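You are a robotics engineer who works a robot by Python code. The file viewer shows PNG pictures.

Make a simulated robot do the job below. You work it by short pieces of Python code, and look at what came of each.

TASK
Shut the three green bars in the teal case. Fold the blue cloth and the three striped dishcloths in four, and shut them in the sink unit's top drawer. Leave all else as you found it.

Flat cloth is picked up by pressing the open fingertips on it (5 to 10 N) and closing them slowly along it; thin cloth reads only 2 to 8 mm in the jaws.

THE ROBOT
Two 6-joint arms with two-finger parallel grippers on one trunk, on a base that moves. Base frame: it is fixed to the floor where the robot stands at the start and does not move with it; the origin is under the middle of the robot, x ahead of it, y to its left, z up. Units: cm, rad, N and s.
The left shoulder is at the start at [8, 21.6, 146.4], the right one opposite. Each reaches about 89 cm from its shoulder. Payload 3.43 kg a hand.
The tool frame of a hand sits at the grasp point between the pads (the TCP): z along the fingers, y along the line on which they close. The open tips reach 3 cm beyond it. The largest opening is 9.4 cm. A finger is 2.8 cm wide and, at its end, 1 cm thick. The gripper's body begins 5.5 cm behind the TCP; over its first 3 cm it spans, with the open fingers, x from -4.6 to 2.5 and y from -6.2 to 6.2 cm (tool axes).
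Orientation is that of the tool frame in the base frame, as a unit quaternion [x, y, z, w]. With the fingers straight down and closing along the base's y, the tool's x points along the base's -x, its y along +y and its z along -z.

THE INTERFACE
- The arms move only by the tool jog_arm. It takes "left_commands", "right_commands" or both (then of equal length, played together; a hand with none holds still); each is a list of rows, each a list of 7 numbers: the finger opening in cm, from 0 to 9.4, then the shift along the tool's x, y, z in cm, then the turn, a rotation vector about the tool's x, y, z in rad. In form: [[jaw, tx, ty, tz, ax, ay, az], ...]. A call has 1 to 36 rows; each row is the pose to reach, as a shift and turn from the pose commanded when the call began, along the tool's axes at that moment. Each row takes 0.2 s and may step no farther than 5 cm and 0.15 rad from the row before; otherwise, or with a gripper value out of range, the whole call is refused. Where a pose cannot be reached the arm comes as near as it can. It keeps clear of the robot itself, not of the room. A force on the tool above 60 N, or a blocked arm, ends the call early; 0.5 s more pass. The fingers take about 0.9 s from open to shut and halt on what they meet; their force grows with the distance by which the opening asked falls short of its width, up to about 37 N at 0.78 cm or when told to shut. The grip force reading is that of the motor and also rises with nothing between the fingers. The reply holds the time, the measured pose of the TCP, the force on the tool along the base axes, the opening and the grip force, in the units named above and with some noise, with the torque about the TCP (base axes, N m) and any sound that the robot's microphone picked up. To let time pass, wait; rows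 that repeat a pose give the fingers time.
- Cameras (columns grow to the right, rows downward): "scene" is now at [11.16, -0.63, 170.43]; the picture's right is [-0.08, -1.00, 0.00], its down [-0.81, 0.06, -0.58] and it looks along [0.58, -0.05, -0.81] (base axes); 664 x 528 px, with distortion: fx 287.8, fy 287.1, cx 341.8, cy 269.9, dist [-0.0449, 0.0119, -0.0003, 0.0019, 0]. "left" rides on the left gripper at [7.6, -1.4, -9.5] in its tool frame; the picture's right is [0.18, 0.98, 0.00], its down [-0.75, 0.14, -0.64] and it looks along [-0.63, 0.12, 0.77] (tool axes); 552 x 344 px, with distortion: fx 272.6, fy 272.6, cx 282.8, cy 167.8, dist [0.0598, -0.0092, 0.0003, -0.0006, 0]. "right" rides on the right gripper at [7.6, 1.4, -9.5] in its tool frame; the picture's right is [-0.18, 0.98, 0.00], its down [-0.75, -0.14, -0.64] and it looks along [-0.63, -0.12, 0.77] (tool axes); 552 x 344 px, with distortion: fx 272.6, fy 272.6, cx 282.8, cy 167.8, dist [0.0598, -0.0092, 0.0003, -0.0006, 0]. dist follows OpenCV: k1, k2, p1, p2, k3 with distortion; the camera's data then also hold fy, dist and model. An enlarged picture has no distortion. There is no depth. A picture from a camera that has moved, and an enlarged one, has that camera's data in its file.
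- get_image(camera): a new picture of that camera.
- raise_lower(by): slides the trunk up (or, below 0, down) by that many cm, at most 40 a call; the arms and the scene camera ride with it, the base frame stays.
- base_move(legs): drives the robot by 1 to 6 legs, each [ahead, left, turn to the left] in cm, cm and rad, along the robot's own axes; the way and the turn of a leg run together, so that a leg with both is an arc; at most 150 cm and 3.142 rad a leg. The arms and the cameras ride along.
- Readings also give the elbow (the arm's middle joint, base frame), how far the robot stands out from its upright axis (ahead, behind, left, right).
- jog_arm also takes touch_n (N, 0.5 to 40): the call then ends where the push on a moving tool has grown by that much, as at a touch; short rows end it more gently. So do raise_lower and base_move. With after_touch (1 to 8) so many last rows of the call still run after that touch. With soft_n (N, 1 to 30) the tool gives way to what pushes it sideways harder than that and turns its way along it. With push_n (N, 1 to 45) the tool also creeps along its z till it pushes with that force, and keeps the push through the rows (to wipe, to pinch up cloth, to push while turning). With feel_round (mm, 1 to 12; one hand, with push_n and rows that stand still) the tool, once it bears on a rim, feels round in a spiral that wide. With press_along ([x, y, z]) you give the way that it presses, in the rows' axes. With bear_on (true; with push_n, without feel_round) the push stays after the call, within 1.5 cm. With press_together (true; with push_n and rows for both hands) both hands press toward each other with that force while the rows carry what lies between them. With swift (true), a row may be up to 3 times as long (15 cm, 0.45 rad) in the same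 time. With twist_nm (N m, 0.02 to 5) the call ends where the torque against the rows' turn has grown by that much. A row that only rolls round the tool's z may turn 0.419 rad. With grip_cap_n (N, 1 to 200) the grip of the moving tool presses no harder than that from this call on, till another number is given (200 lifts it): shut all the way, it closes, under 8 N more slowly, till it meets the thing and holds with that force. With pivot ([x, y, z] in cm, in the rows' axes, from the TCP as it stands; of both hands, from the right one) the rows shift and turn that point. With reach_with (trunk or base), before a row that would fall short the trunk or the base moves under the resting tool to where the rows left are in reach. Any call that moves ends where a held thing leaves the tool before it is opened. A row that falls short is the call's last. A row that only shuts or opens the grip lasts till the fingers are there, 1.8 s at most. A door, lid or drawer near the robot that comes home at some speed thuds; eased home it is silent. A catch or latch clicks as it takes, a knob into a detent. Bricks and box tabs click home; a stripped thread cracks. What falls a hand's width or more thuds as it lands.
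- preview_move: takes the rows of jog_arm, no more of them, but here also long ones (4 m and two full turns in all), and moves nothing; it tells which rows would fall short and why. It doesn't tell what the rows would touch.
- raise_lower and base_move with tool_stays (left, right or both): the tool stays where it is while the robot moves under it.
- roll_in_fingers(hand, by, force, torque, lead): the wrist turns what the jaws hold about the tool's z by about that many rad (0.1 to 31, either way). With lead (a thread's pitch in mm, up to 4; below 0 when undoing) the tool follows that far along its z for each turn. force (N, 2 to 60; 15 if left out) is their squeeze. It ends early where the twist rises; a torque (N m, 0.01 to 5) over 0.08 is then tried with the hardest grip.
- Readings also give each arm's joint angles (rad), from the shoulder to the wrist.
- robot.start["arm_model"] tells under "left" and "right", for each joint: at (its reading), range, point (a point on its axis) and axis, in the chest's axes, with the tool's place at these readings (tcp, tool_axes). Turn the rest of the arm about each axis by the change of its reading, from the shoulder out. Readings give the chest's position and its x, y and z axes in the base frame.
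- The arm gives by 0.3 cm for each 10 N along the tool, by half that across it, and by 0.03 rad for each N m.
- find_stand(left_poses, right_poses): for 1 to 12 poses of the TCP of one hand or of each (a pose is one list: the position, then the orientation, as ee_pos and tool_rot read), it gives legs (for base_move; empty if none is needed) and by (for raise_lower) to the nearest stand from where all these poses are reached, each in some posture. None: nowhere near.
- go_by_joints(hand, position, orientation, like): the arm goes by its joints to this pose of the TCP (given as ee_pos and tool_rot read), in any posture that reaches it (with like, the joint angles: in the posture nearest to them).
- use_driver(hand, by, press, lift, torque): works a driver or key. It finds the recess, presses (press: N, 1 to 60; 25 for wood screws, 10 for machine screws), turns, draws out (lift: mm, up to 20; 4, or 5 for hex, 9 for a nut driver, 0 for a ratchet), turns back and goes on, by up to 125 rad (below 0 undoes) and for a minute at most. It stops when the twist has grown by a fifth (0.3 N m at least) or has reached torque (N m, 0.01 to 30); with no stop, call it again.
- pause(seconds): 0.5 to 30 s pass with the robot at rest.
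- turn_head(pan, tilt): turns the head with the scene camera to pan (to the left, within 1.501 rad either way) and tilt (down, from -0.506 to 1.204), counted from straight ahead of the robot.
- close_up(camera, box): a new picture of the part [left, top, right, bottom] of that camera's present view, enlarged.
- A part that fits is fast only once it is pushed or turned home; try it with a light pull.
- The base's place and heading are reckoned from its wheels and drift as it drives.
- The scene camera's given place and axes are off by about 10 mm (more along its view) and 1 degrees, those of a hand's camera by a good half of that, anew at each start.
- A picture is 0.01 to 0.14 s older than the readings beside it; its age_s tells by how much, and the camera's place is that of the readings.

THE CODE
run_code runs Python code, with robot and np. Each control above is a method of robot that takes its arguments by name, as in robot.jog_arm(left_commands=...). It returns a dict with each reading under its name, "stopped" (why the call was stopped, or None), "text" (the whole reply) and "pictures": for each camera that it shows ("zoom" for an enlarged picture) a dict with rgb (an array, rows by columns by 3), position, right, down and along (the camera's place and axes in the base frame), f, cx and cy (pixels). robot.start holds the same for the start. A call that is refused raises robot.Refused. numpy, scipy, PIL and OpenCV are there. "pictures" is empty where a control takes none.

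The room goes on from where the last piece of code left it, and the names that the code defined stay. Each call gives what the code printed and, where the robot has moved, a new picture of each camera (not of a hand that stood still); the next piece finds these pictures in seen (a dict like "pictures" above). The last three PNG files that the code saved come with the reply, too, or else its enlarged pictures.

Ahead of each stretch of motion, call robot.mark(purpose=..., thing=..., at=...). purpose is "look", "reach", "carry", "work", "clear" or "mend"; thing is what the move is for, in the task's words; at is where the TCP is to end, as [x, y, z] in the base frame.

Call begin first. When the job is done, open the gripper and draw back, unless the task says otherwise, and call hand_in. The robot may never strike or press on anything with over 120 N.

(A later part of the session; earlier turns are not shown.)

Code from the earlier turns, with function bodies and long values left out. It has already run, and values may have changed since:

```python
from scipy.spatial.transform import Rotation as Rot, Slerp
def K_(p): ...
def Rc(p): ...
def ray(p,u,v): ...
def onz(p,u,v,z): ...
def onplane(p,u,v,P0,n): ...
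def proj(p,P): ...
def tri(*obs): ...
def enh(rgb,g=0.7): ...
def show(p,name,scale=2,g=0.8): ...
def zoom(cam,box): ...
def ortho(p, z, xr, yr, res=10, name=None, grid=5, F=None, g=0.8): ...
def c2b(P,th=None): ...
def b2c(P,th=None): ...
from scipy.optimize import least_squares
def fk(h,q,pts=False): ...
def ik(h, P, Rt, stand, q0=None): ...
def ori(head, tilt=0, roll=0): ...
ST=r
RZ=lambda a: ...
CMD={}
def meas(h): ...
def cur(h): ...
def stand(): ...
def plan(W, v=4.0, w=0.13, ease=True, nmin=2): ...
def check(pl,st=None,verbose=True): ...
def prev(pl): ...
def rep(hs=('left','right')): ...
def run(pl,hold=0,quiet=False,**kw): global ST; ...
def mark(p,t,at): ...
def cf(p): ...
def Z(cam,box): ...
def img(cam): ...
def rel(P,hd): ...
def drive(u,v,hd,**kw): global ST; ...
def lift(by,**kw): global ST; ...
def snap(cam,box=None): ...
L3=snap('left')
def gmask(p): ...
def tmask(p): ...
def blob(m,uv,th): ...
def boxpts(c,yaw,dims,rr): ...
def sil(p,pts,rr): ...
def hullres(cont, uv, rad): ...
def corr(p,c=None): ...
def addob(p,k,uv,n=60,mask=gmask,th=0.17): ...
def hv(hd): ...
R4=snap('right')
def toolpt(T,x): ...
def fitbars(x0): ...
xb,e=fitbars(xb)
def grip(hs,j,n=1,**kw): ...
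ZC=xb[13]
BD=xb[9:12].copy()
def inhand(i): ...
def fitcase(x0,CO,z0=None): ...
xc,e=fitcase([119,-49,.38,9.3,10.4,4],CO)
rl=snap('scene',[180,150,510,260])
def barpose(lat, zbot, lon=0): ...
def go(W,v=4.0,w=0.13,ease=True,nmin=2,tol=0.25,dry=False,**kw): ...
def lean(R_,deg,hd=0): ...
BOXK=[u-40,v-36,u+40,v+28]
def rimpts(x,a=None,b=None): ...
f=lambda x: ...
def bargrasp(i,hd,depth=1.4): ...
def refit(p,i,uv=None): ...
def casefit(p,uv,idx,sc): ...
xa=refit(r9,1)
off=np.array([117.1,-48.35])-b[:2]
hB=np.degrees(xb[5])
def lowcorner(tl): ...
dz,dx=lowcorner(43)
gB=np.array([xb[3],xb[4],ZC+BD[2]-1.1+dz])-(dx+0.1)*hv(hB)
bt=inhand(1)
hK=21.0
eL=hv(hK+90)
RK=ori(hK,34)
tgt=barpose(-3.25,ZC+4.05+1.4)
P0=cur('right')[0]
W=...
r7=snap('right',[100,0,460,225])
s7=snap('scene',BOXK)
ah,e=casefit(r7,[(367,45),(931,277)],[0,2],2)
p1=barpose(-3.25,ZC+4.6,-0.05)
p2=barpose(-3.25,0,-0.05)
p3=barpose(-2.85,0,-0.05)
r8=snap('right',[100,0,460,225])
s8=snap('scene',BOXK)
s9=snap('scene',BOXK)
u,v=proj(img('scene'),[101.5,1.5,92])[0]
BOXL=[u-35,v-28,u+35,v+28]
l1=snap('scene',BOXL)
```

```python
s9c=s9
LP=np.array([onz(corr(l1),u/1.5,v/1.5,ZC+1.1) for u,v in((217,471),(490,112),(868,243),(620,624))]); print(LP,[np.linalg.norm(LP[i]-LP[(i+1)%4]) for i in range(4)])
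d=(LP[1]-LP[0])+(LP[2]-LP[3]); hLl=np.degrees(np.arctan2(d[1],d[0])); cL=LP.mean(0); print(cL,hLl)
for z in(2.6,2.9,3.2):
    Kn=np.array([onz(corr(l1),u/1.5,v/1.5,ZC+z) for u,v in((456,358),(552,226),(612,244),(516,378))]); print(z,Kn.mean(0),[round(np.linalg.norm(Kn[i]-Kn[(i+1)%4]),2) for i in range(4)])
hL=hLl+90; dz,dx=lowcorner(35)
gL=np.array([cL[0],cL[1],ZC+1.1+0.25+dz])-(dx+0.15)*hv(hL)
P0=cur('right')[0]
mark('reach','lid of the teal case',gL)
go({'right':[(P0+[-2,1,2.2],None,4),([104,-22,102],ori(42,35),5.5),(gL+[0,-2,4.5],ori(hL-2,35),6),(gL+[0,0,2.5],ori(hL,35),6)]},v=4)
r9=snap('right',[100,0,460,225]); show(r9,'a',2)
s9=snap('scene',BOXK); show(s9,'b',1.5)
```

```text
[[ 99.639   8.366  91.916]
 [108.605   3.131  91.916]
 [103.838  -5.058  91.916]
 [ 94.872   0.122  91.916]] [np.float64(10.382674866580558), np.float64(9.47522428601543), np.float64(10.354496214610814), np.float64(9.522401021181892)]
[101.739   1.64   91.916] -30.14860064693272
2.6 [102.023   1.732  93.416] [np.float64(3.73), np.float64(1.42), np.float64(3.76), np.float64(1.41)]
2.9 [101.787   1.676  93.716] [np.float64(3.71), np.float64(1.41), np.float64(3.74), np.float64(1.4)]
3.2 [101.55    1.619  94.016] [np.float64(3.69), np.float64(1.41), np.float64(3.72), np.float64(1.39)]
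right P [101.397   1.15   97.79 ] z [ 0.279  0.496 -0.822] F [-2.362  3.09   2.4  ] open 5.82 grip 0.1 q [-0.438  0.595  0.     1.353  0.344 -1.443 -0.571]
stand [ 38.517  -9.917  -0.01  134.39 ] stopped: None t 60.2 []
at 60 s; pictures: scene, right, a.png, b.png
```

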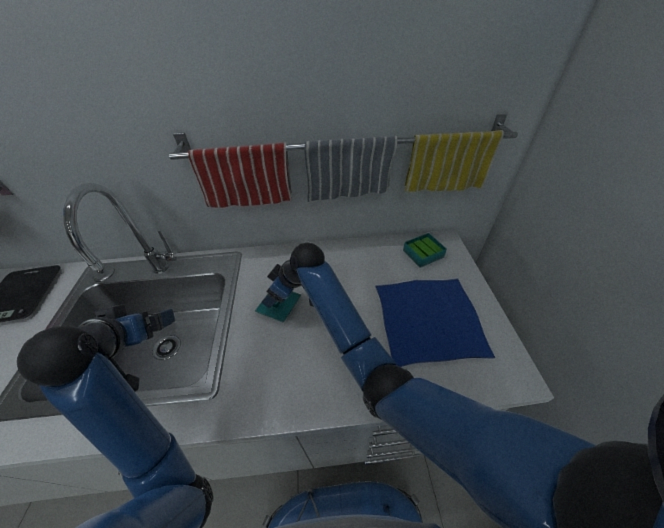

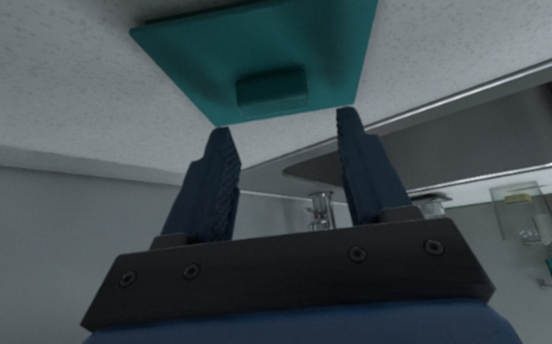

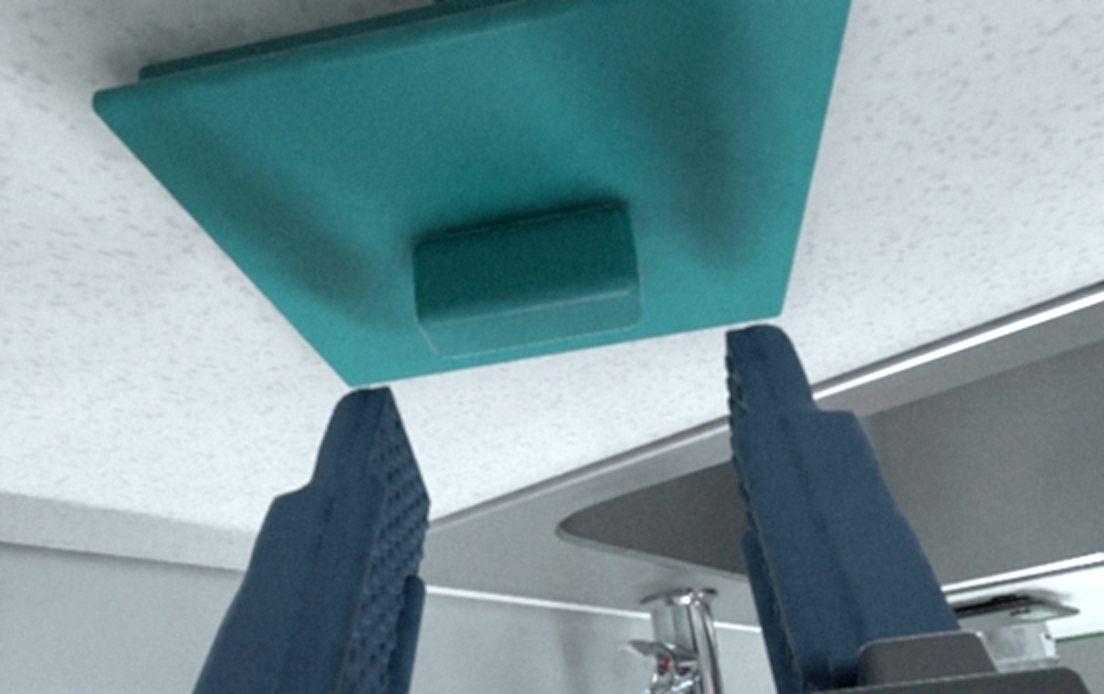

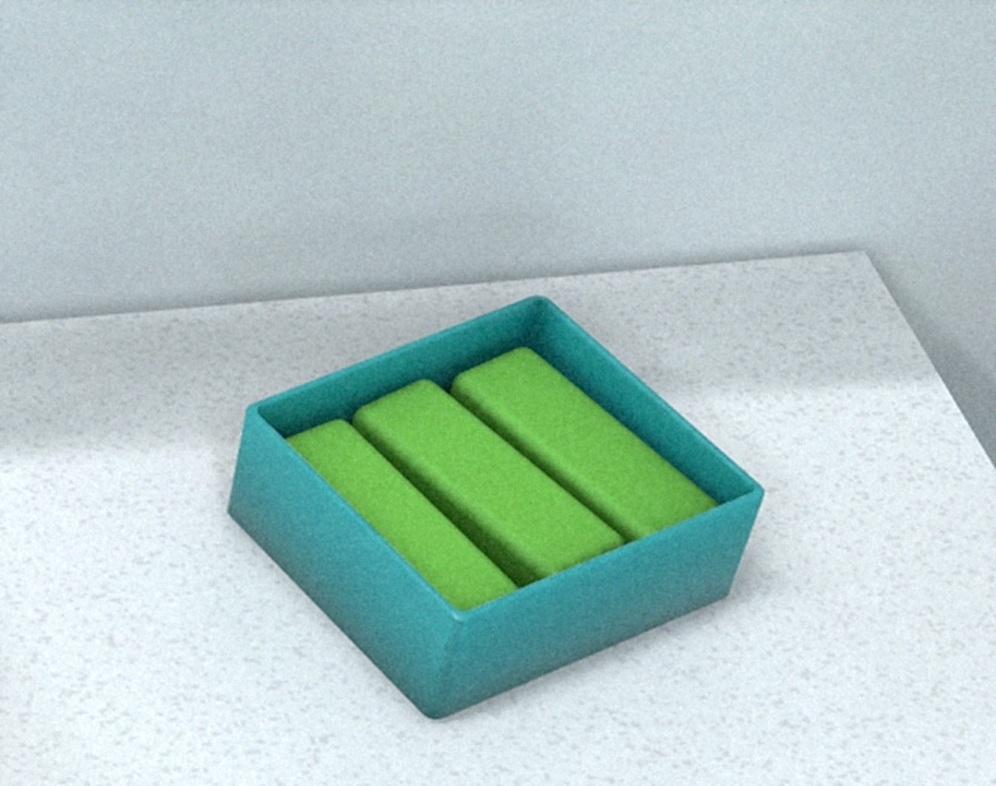

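```python
uv=np.array([(93,106),(784,317),(350,388)])/2
f=lambda x: np.r_[(proj(corr(r9),rimpts(x,9.47,10.37)[[0,2,3]])-uv).ravel()]
s=least_squares(f,[cL[0],cL[1],np.radians(hL),ZC+1.1]); print(s.x,np.degrees(s.x[2]),s.fun)
xl=s.x.copy(); hL=(np.degrees(xl[2])+hL)/2
gL=np.array([xl[0],xl[1],xl[3]+0.25+dz])-(dx+0.15)*hv(hL)
go({'right':[(gL,ori(hL,35),5.4)]},v=1.3,quiet=True)
grip('right',0,grip_cap_n=30)
r10=snap('right',[100,0,460,225]); show(r10,'a',2)
```

```text
[101.851   1.506   1.04   92.082] 59.571432195902204 [-0.007 -0.036 -0.048 -0.014  0.062  0.078]
right P [101.489   1.025  95.49 ] z [ 0.285  0.495 -0.821] F [-3.282  3.028  1.1  ] open 3.91 grip 28.0 q [-0.438  0.578  0.     1.309  0.344 -1.382 -0.597]
stand [ 38.528  -9.908  -0.01  134.39 ] stopped: None t 61.9 []
at 62 s; pictures: scene, right, a.png
```

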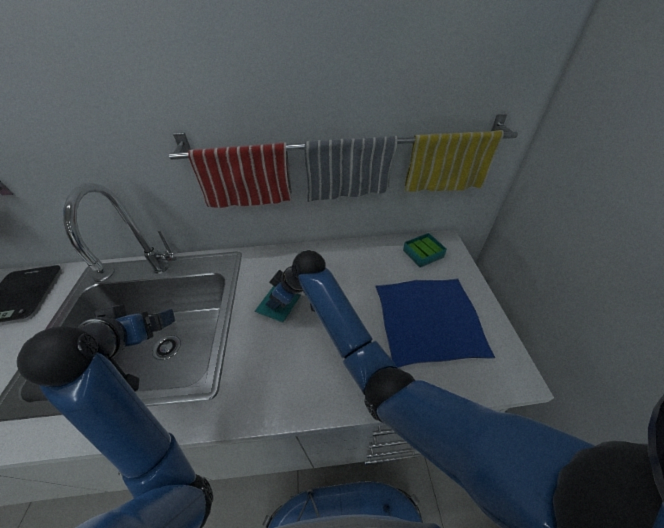

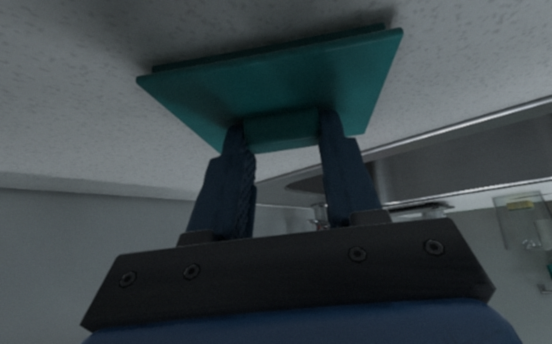

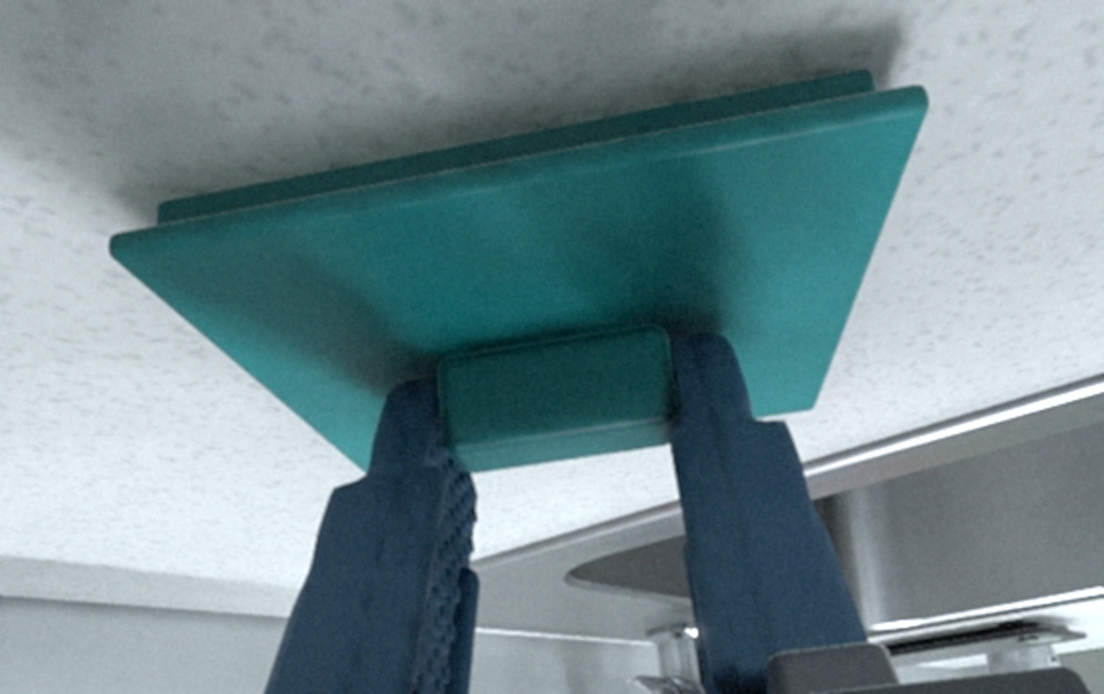

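```python
uv=np.array([(109,253),(929,106),(816,410)])/2
f=lambda x: np.r_[(proj(corr(r10),rimpts(x,9.47,10.37)[[0,1,2]])-uv).ravel()]
s=least_squares(f,xl); print(s.x,np.degrees(s.x[2]),s.fun); xl=s.x.copy()
T=meas('right'); lt=T[1].T@(np.array([xl[0],xl[1],xl[3]])-T[0]); lR=T[1].T@RZ(xl[2]); print(lt)
for z in (ZC,ZC+0.1): 
    pp=[onz(corr(r10),u/2,v/2,z)-[xl[0],xl[1],0] for u,v in((158,202),(868,68))]; print([(round(p@hv(hL),2),round(p@hv(hL+90),2)) for p in pp])
a,e=casefit(s9,[(753,489),(463,610),(259,409)],[0,1,2],1.5); print(a,e)
xk=np.r_[a[:2]+off+[-0.04,0.04],np.radians(20.9)]; print(xk)
def lidpose(ztop,k=None):
    k=xk if k is None else k
    R_=RZ(k[2])@lR.T; return np.array([k[0],k[1],ztop])-R_@lt,R_
tg,RL=lidpose(94.87+1.25+1.0)
mark('carry','lid of the teal case',lidpose(95.3)[0])
P0=cur('right')[0]
go({'right':[(P0+[0.3,-1,3.5],None,None),([108,-25,102],ori(38,35),None),(tg+[-1.5,3,1],RL,None),(tg,RL,None)]},v=4)
r11=snap('right',[100,0,460,225]); show(r11,'a',2)
s11=snap('scene',BOXK); show(s11,'b',1.5)
```

```text
[101.865   1.649   1.047  92.041] 59.96758578168626 [ 0.234  1.085  0.546 -0.771 -1.441 -0.395]
[ 1.372 -0.016  3.247]
[(np.float64(-4.06), np.float64(-4.97)), (np.float64(-4.1), np.float64(4.83))]
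[(np.float64(-4.18), np.float64(-4.89)), (np.float64(-4.21), np.float64(4.79))]
[116.873 -47.032   0.357] 0.5122618822518916
[116.781 -47.241   0.365]
right P [116.146 -47.37  100.33 ] z [ 0.527  0.207 -0.824] F [-2.364  4.406  0.8  ] open 3.91 grip 27.1 q [ 0.316  0.89   0.     0.883  0.386 -1.309 -0.703]
stand [ 38.517  -9.917  -0.01  134.39 ] stopped: None t 65.6 []
at 66 s; pictures: scene, right, a.png, b.png
```

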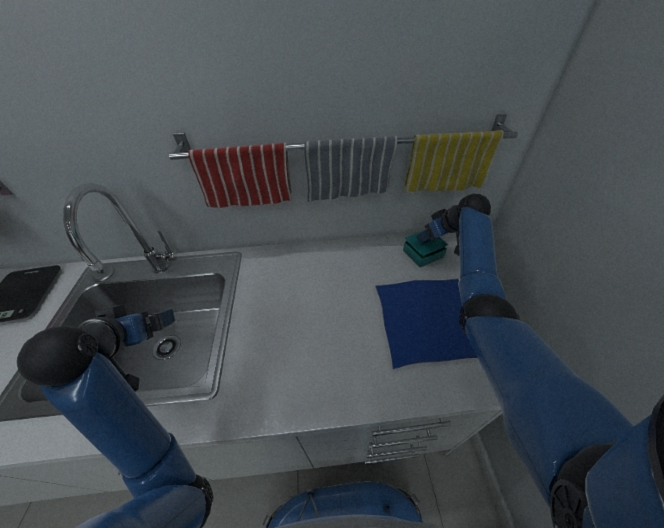

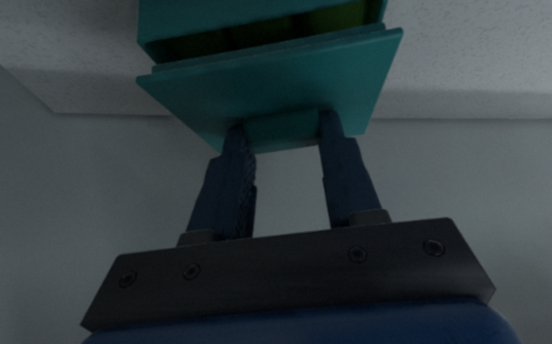

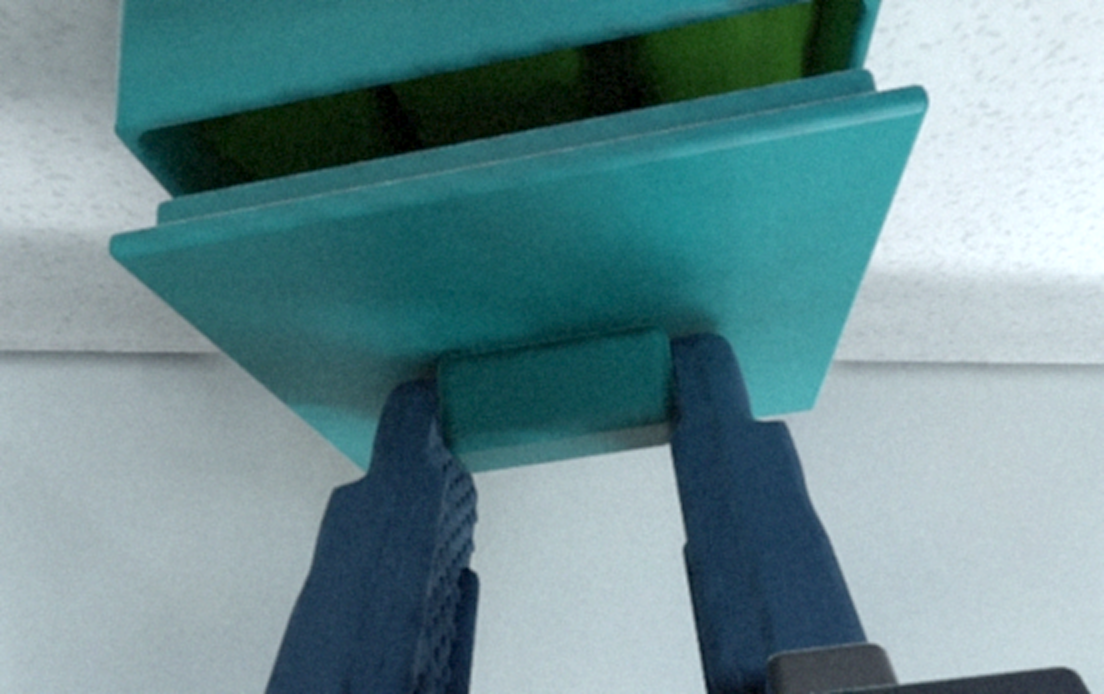

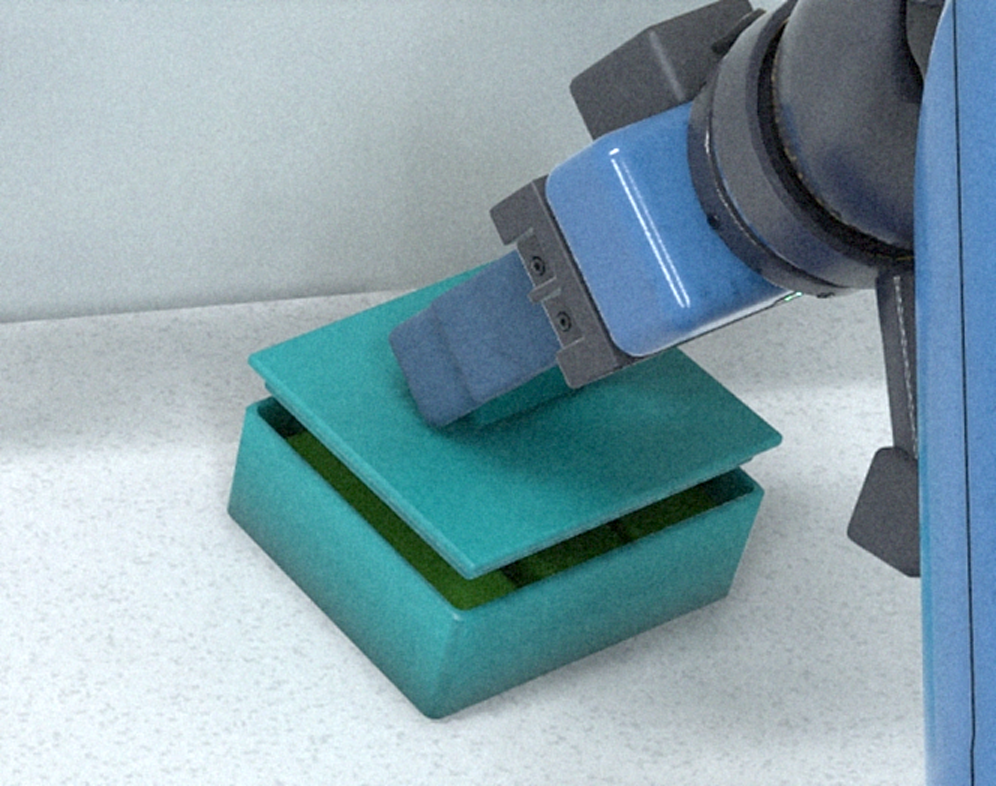

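```python
T=meas('right'); lc=T[0]+T[1]@lt; print('lid by arm',lc,np.degrees(np.arctan2(*(T[1]@lR)[1::-1,0])))
uv=np.array([(783,436),(470,569),(246,355)])/1.5
f=lambda x:(proj(corr(s11),rimpts(np.r_[x,lc[2]],9.47,10.37)[:3])-uv).ravel()
s=least_squares(f,xk); print('lid by scene',s.x,s.fun,'case by scene',a)
R11=snap('right'); 
print('case near right inner by hand',onz(corr(r11),140/2,135/2,94.87),'model',rimpts(np.r_[xk,94.87,8.88,9.87])[0])
print('left wall by hand',(onz(corr(r11),856/2,50/2,94.87)-np.r_[xk[:2],0])@eL)
```

```text
lid by arm [116.808 -47.116  96.877] 21.00695206337353
lid by scene [116.815 -46.765   0.367] [-2.021  1.042  0.94  -0.685  1.075 -0.06 ] case by scene [116.873 -47.032   0.357]
case near right inner by hand [114.361 -53.363  94.87 ] model [114.394 -53.435  94.87 ]
left wall by hand 5.0911711364217735
at 66 s; pictures: none, as the robot has not moved
```

```python
CMD.clear()
P0,R0=cur('right'); d=np.array([0.04,-0.13,0])
R1=RZ(-0.004)@R0
go({'right':[(P0+d+[0,0,-0.5],R1,None),(P0+d+[0,0,-1.9],R1,None)]},v=0.4,touch_n=8)
T=meas('right'); print('lid top',T[0]+T[1]@lt); print(ST['text'][-900:])
r11=snap('right',[100,0,460,225]); show(r11,'a',2)
s11=snap('scene',BOXK); show(s11,'b',1.5)
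```

```text
right P [116.211 -47.542  98.74 ] z [ 0.533  0.204 -0.821] F [-2.957  4.496  7.4  ] open 3.91 grip 27.1 q [ 0.319  0.888  0.     0.833  0.394 -1.257 -0.73 ]
stand [ 38.44   -9.885  -0.01  134.4  ] stopped: None t 67.1 []
lid top [116.896 -47.3    95.291]
: [-0.144, 0.913, 0.06, 0.378]
left_contact_force: [1.2, -0.9, 0.2]
left_ft_torque: [0.36, 0.25, 0.32]
left_opening: 9.41
left_finger_force: 0.1
left_joint angles: [0.466, 0.169, 0.0, 2.536, 0.22, -1.934, -0.133]
left_elbow: [52.5, 24.0, 99.3]
right_ee_pos: [122.04, -29.52, 98.74]
right_tool_rot: [-0.244, 0.922, 0.076, 0.289]
right_contact_force: [-3.6, 4.0, 7.4]
right_ft_torque: [-0.56, -0.56, -0.21]
right_opening: 3.91
right_finger_force: 27.1
right_joint angles: [0.319, 0.888, 0.0, 0.833, 0.394, -1.257, -0.73]
right_elbow: [80.5, -29.7, 114.4]
right joints allow a turn about the tool's z of: [3.665, -2.269]
trunk travel left (down, up): [-67.6, 16.4]
robot x, y, heading: [39.34, -4.18, 0.144]
stands out: [82.0, 41.0, 42.0, 47.0]
chest position: [39.49, -3.99, 134.4]
chest axes: [[0.9901, 0.1404, 0.0004], [-0.1404, 0.9901, -0.0003], [-0.0004, 0.0002, 1.0]]
head pan, tilt: [-0.12, 0.82]
at 67 s; pictures: scene, right, a.png, b.png
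```

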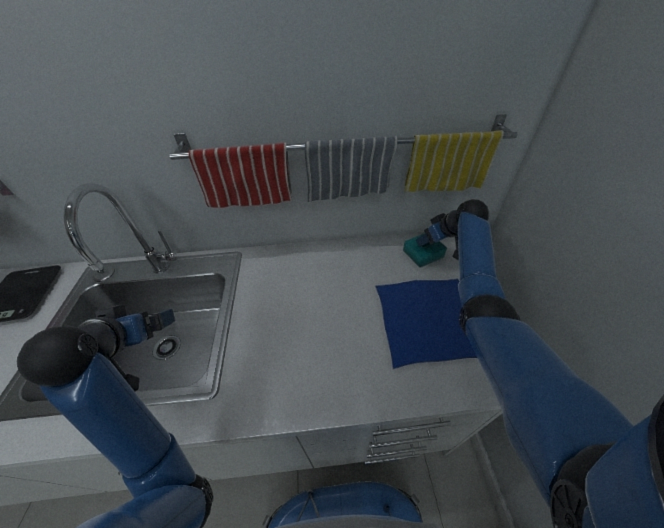

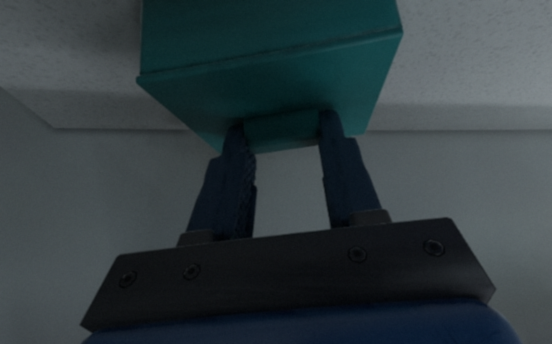

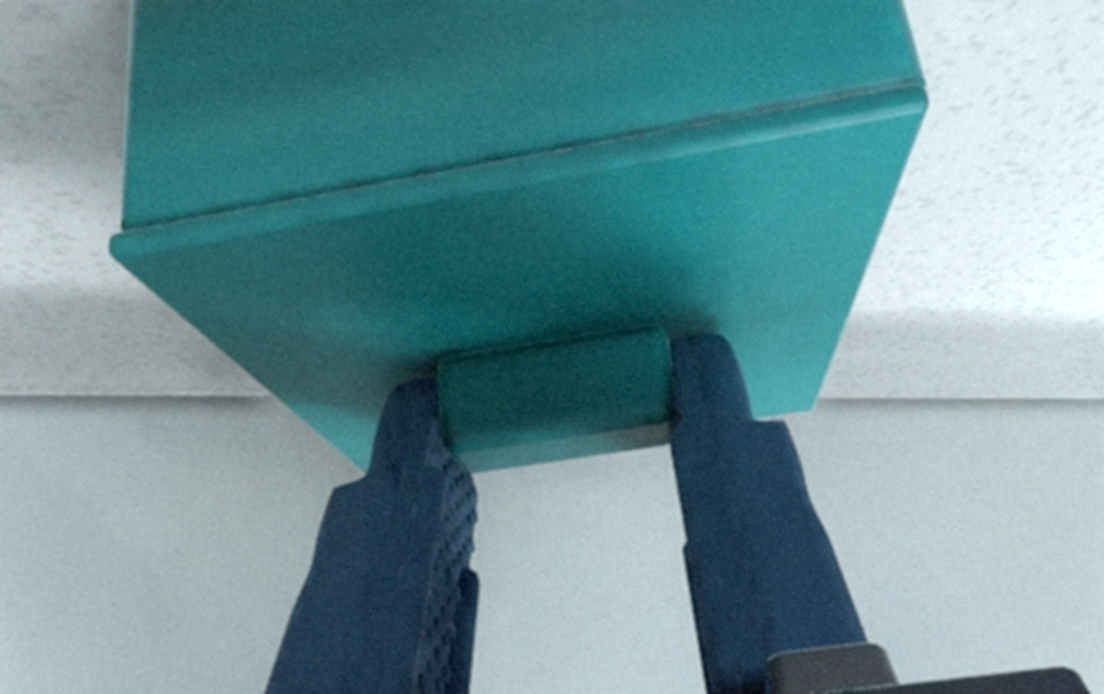

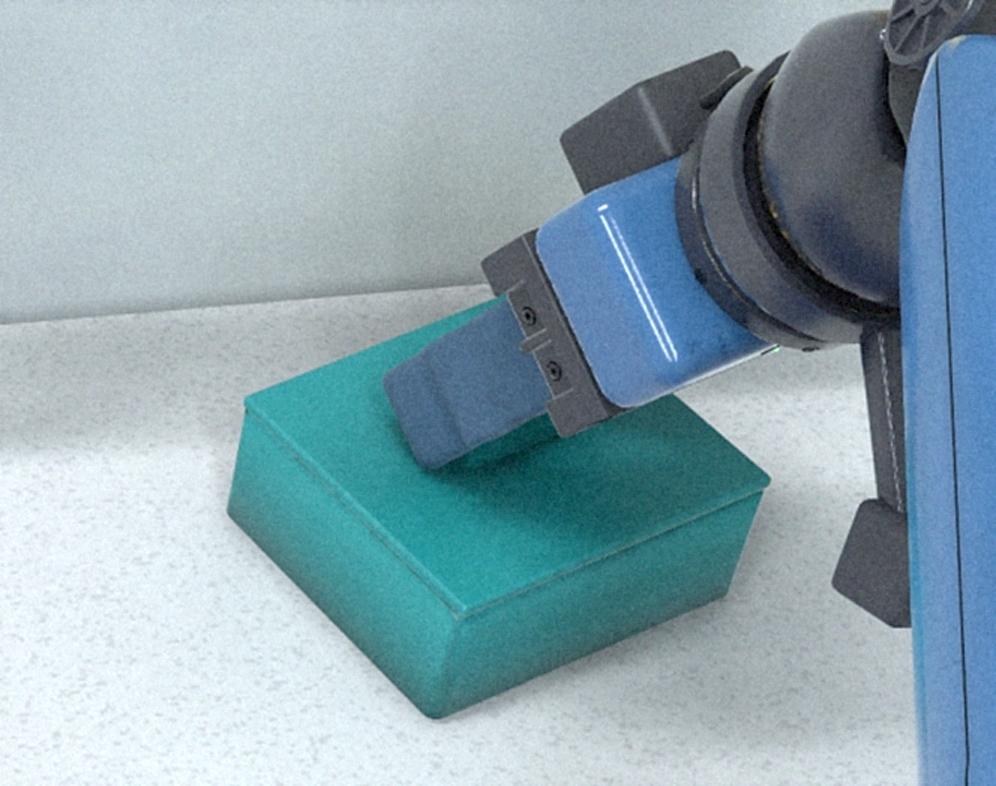

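```python
mark('clear','lid of the teal case',cur('right')[0]+[-3,-1,5])
CMD.clear()
grip('right',5.2,grip_cap_n=200)
za=snap('scene',[250,400,470,528]); show(za,'a',2)
show(R4,'b',2)
print(ST['text'][-330:])
```

```text
right P [116.24  -47.547  98.67 ] z [ 0.531  0.204 -0.823] F [-4.081  3.757  1.9  ] open 5.22 grip 0.0 q [ 0.319  0.887  0.     0.838  0.393 -1.258 -0.728]
stand [ 38.525  -9.928  -0.01  134.39 ] stopped: None t 68.8 []
s allow a turn about the tool's z of: [3.665, -2.269]
trunk travel left (down, up): [-67.5, 16.5]
robot x, y, heading: [39.34, -4.18, 0.144]
stands out: [82.0, 41.0, 42.0, 47.0]
chest position: [39.58, -4.02, 134.39]
chest axes: [[0.9901, 0.1403, -0.0003], [-0.1403, 0.9901, 0.0], [0.0003, 0.0, 1.0]]
head pan, tilt: [-0.12, 0.82]
at 69 s; pictures: scene, right, a.png, b.png
```

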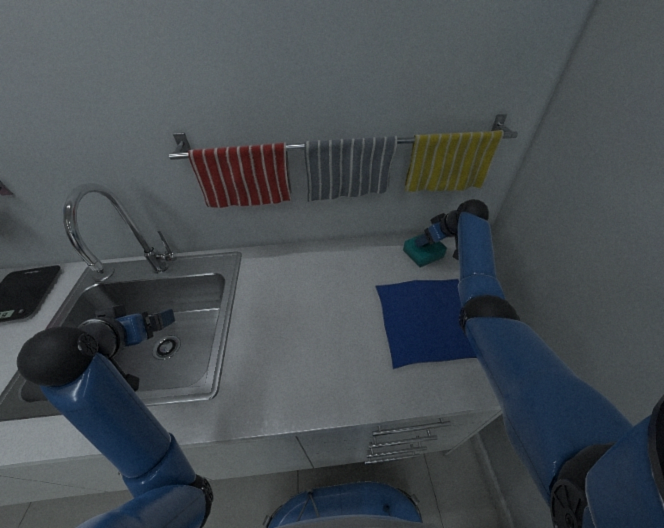

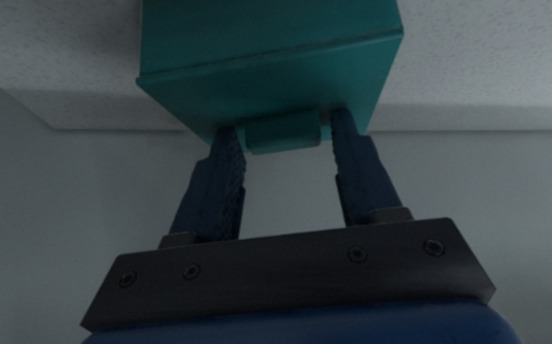

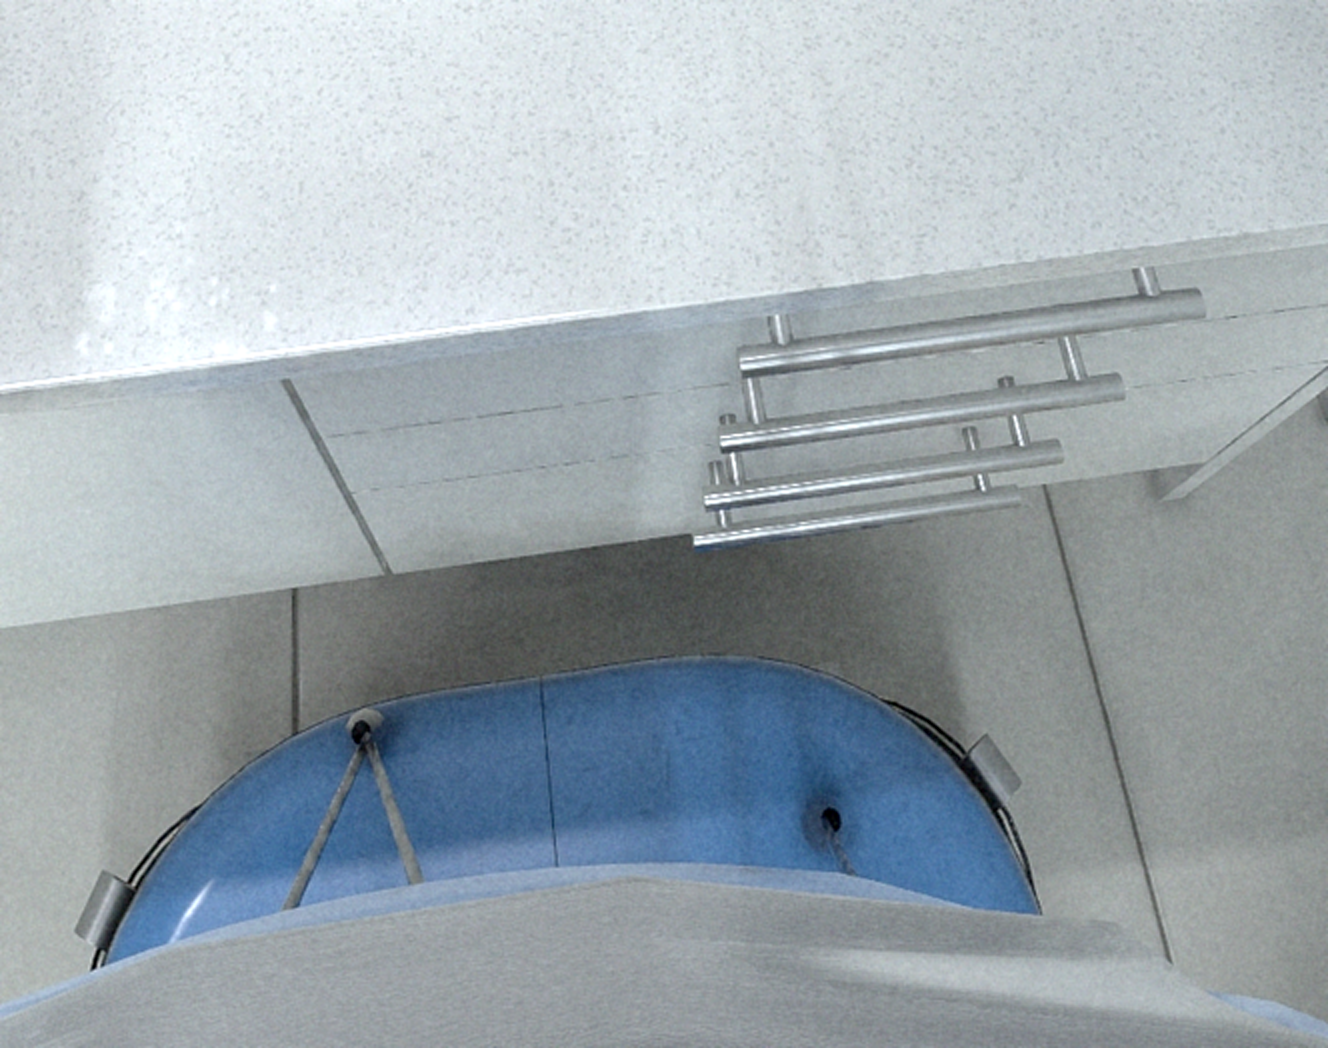

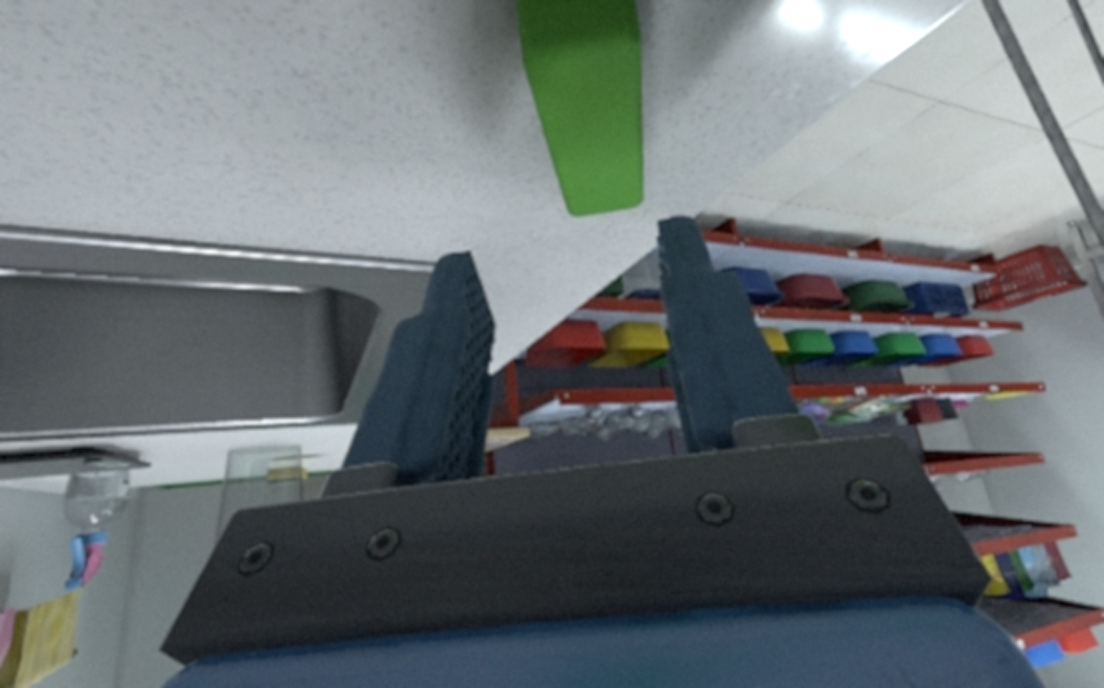

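```python
cB=np.array([91.8,-41.1,0])
RLv=ori(-90,0); RRv=ori(90,0)
PR0,RR0=cur('right'); PL0,RL0=cur('left')
W={'right':[(PR0+[-2.5,-1,4],None,5.5),([102,-51,103],lean(ori(65,8),14),6),(cB+[0,-9.5,98.5],RRv,6)],
   'left':[(PL0+[1,-8,-1],ori(-2,42),9),([89,-12,106],lean(ori(-55,10),14,-30),7),(cB+[0,9.5,98.5],RLv,6)]}
_=go(W,v=4.2,dry=True)
```

```text
right n 18 err 3.22 row 17 wrist min -2.01 max -1.29 elbow 0.88..1.68 q end [ 0.386  0.449  0.     1.68  -0.    -2.007 -1.967]
left n 18 err 0.89 row 10 wrist min -2.01 max -1.82 elbow 0.92..2.54 q end [-0.753  0.901  0.     0.917  0.    -1.818 -0.807]
right rows 18 ik err 3.22 max dq 0.13 q end [ 0.386  0.449  0.     1.68  -0.    -2.007 -1.967] elbow [ 63.867 -38.923 103.364] arm low over counter 103.4 cam low 102.8
left rows 18 ik err 0.89 max dq 0.23 q end [-0.753  0.901  0.     0.917  0.    -1.818 -0.807] elbow [ 68.897  -9.68  114.811] arm low over counter 103.2 cam low 108.0
left hand would fall short: row 7, 8, 9, 10, 11, 12, 13, 14 (row 7: joint 5 at its end (1 is at the shoulder); short by 1.9 cm and 0.07 rad; another posture of the arm reaches the last pose; with reach_with the robot looks for a place from which the rows are in reach)
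right hand would fall short: row 14, 15, 16, 17, 18 (row 14: joint 5 at its end (1 is at the shoulder); short by 1.4 cm and 0.07 rad; the last pose is in reach with the trunk moved by 10.0 cm; with reach_with the robot looks for a place from which the rows are in reach)
at 69 s; pictures: scene
```

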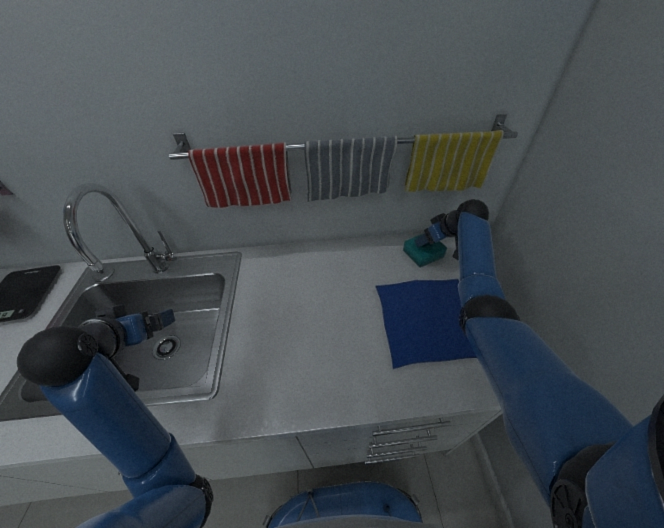

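```python
rl2=snap('scene',[160,105,530,225]); show(rl2,'a',2)
lz=snap('left',[0,120,200,260]); show(lz,'b',1.5); show(L3,'c',2)
for st in ((39,-12.5,-0.25),(39,-12.5,-0.15)):
  for cz in (138,142,146):
    o=[]
    for h,dv,R_ in (('left',9.5,RLv),('right',-9.5,RRv)):
        for z in (94,99):
            q,e,pp=ik(h,cB+[0,dv,z],R_,st+(cz,)); o.append('%s %g: e%.1f el%.2f w%.2f'%(h[0],z,e,q[3],q[5]))
    print(st,cz,o)
```

```text
(39, -12.5, -0.25) 138 ['l 94: e0.0 el1.23 w-1.83', 'l 99: e0.0 el1.34 w-1.96', 'r 94: e0.0 el1.36 w-1.88', 'r 99: e0.1 el1.45 w-2.01']
(39, -12.5, -0.25) 142 ['l 94: e0.0 el1.13 w-1.71', 'l 99: e0.0 el1.26 w-1.85', 'r 94: e0.0 el1.26 w-1.76', 'r 99: e0.0 el1.38 w-1.90']
(39, -12.5, -0.25) 146 ['l 94: e0.0 el0.99 w-1.58', 'l 99: e0.0 el1.16 w-1.74', 'r 94: e0.0 el1.13 w-1.64', 'r 99: e0.0 el1.28 w-1.79']
(39, -12.5, -0.15) 138 ['l 94: e0.0 el1.10 w-1.77', 'l 99: e0.0 el1.21 w-1.91', 'r 94: e0.0 el1.45 w-1.92', 'r 99: e1.0 el1.55 w-2.01']
(39, -12.5, -0.15) 142 ['l 94: e0.0 el0.98 w-1.65', 'l 99: e0.0 el1.12 w-1.80', 'r 94: e0.0 el1.36 w-1.80', 'r 99: e0.0 el1.47 w-1.94']
(39, -12.5, -0.15) 146 ['l 94: e0.0 el0.82 w-1.50', 'l 99: e0.0 el1.01 w-1.68', 'r 94: e0.0 el1.24 w-1.68', 'r 99: e0.0 el1.38 w-1.83']
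at 69 s; pictures: a.png, b.png, c.png
```

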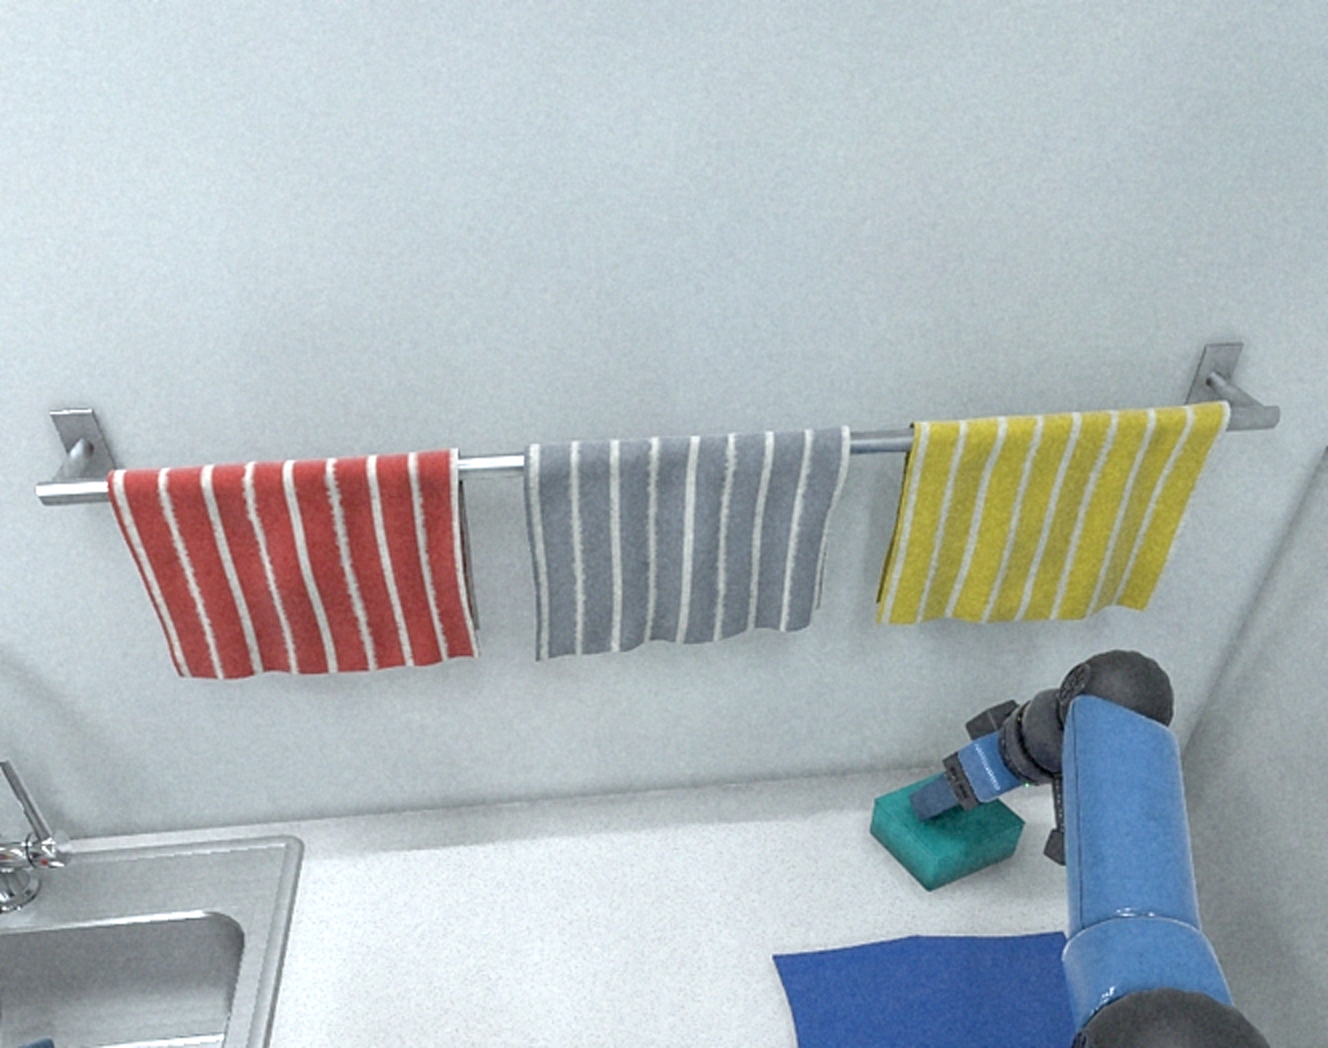

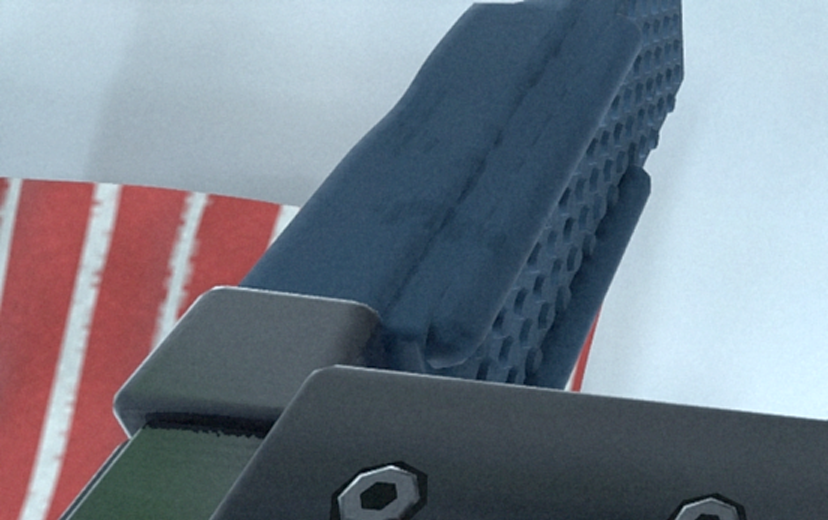

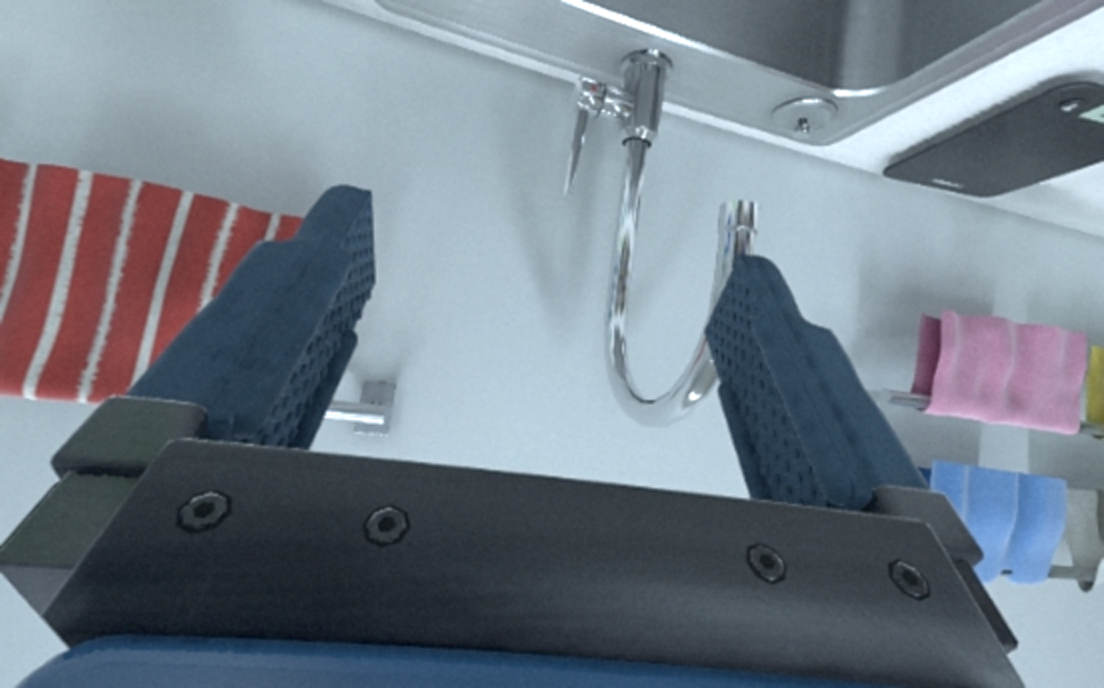

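```python
print('Lend',tri((corr(rl),39/2,500/2),(corr(rl2),39/2,494/2),(L3,384/2,414/2)))
print('Lend scene only',tri((corr(rl),39/2,500/2),(corr(rl2),39/2,494/2)))
print('Rend',tri((corr(rl),1284/2,408/2),(corr(rl2),1278/2,417/2)))
print('wall',[onz(corr(rl2),u/2,v/2,ZC) for u,v in((100,833),(500,800),(880,768))],[onz(corr(r11),u/2,v/2,ZC) for u,v in((5,396),(1100,400))])
print('edge',[onz(corr(za),u/2,v/2,ZC) for u,v in((5,384),(660,293),(1320,222))])
def railR(h,phi,rot=0):
    R_=lean(RLv if h=='left' else RRv,phi); y=R_[:,1]*(1 if R_[2,1]>0 else -1)
    return Rot.from_rotvec(np.radians(rot)*y).as_matrix()@R_
print(railR('left',45,10)[:,2])
RAIL=np.array([121.5,0,128.5])
for name,vc in (('yellow',-49.5),('grey',-21.5),('red',6.5)):
  for st in ((39,-12.5,-0.25,146),(39,-12.5,-0.15,146),(39,-10,0,146)):
    o=[]
    for phi in (45,55):
      for h,dv in (('left',8),('right',-8)):
        for rot in (0,-15,15):
            R_=railR(h,phi,rot); q,e,pp=ik(h,RAIL+[0,vc+dv,0]-2*R_[:,2],R_,st)
            if e<0.05: break
        o.append('%d%s rot%d e%.1f el%.2f'%(phi,h[0],rot,e,q[3]))
    print(name,st,o)
```

```text
Lend (array([119.657,  21.718, 129.225]), [0.17, 0.13, 0.15])
Lend scene only (array([121.297,  22.548, 128.412]), [0.04, 0.04])
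Rend (array([121.272, -66.768, 128.58 ]), [0.01, 0.01])
wall [array([129.351,  35.402,  90.816]), array([129.058,  -4.314,  90.816]), array([128.866, -44.376,  90.816])] [array([128.422, -60.101,  90.816]), array([128.899, -21.951,  90.816])]
edge [array([67.293,  7.526, 90.816]), array([ 67.237, -16.413,  90.816]), array([ 66.468, -41.797,  90.816])]
[ 0.696  0.174 -0.696]
yellow (39, -12.5, -0.25, 146) ['45l rot15 e5.8 el0.22', '45r rot0 e0.0 el0.45', '55l rot-15 e0.0 el0.65', '55r rot0 e0.0 el0.78']
yellow (39, -12.5, -0.15, 146) ['45l rot15 e7.5 el0.22', '45r rot0 e0.0 el0.76', '55l rot15 e6.4 el0.22', '55r rot0 e0.0 el0.97']
yellow (39, -10, 0, 146) ['45l rot15 e11.3 el0.22', '45r rot0 e0.0 el0.93', '55l rot15 e10.3 el0.22', '55r rot0 e0.0 el1.09']
grey (39, -12.5, -0.25, 146) ['45l rot0 e0.0 el1.38', '45r rot0 e0.0 el0.90', '55l rot0 e0.0 el1.50', '55r rot0 e0.0 el1.08']
grey (39, -12.5, -0.15, 146) ['45l rot0 e0.0 el1.26', '45r rot0 e0.0 el1.08', '55l rot0 e0.0 el1.38', '55r rot0 e0.0 el1.23']
grey (39, -10, 0, 146) ['45l rot0 e0.0 el0.96', '45r rot0 e0.0 el1.30', '55l rot0 e0.0 el1.12', '55r rot0 e0.0 el1.43']
red (39, -12.5, -0.25, 146) ['45l rot0 e0.0 el1.54', '45r rot15 e1.8 el0.22', '55l rot0 e0.0 el1.64', '55r rot15 e0.1 el0.22']
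red (39, -12.5, -0.15, 146) ['45l rot0 e0.0 el1.45', '45r rot15 e0.0 el0.28', '55l rot0 e0.0 el1.56', '55r rot0 e0.0 el0.28']
red (39, -10, 0, 146) ['45l rot0 e0.0 el1.30', '45r rot0 e0.0 el0.76', '55l rot0 e0.0 el1.43', '55r rot0 e0.0 el0.96']
at 69 s; pictures: none, as the robot has not moved
```

```python
mark('clear','lid of the teal case',cur('right')[0]+[0,0,12])
lift(12)
SB=(39,-12.5,-0.25)
def pre(P,R_,S):
    s=stand(); M=RZ(s[2]-S[2]); Q=M@(np.array(P,float)-[S[0],S[1],0])+[s[0],s[1],0]; return Q,M@R_
pl_,Rl_=pre(cB+[0,9.5,100.5],RLv,SB); pr_,Rr_=pre(cB+[0,-9.5,100.5],RRv,SB)
W={'right':[([108,-42,107],lean(ori(55,10),18),5.5),(pr_,Rr_,6)],'left':[([91,6,114],lean(ori(-35,15),16,-15),8),(pl_,Rl_,6)]}
_=go(W,v=4.2,dry=True)
```

```text
left P [ 84.877  25.604 123.94 ] z [ 0.698  0.114 -0.707] F [0.228 0.168 0.5  ] open 9.41 grip 0.2 q [ 0.466  0.168  0.     2.534  0.22  -1.93  -0.133]
right P [116.229 -47.555 110.63 ] z [ 0.531  0.204 -0.823] F [-3.596  4.29   3.3  ] open 5.22 grip 0.1 q [ 0.319  0.887  0.     0.836  0.394 -1.257 -0.73 ]
stand [ 38.514  -9.937  -0.01  146.39 ] stopped: None t 70.8 []
right n 16 err 0.00 row 15 wrist min -1.82 max -1.27 elbow 0.86..1.36 q end [ 0.043  0.512  0.     1.311  0.    -1.824 -1.864]
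left n 16 err 0.00 row 13 wrist min -1.92 max -1.77 elbow 1.19..2.53 q end [-0.513  0.586  0.     1.186  0.    -1.772 -0.808]
right rows 16 ik err 0.00 max dq 0.09 q end [ 0.043  0.512  0.     1.311  0.    -1.824 -1.864] elbow [ 67.238 -32.709 116.641] arm low over counter 116.6 cam low 110.0
left rows 16 ik err 0.00 max dq 0.17 q end [-0.513  0.586  0.     1.186  0.    -1.772 -0.808] elbow [ 66.744  -0.024 118.273] arm low over counter 113.8 cam low 110.0
every row is in reach
at 71 s; pictures: scene, right, left
```

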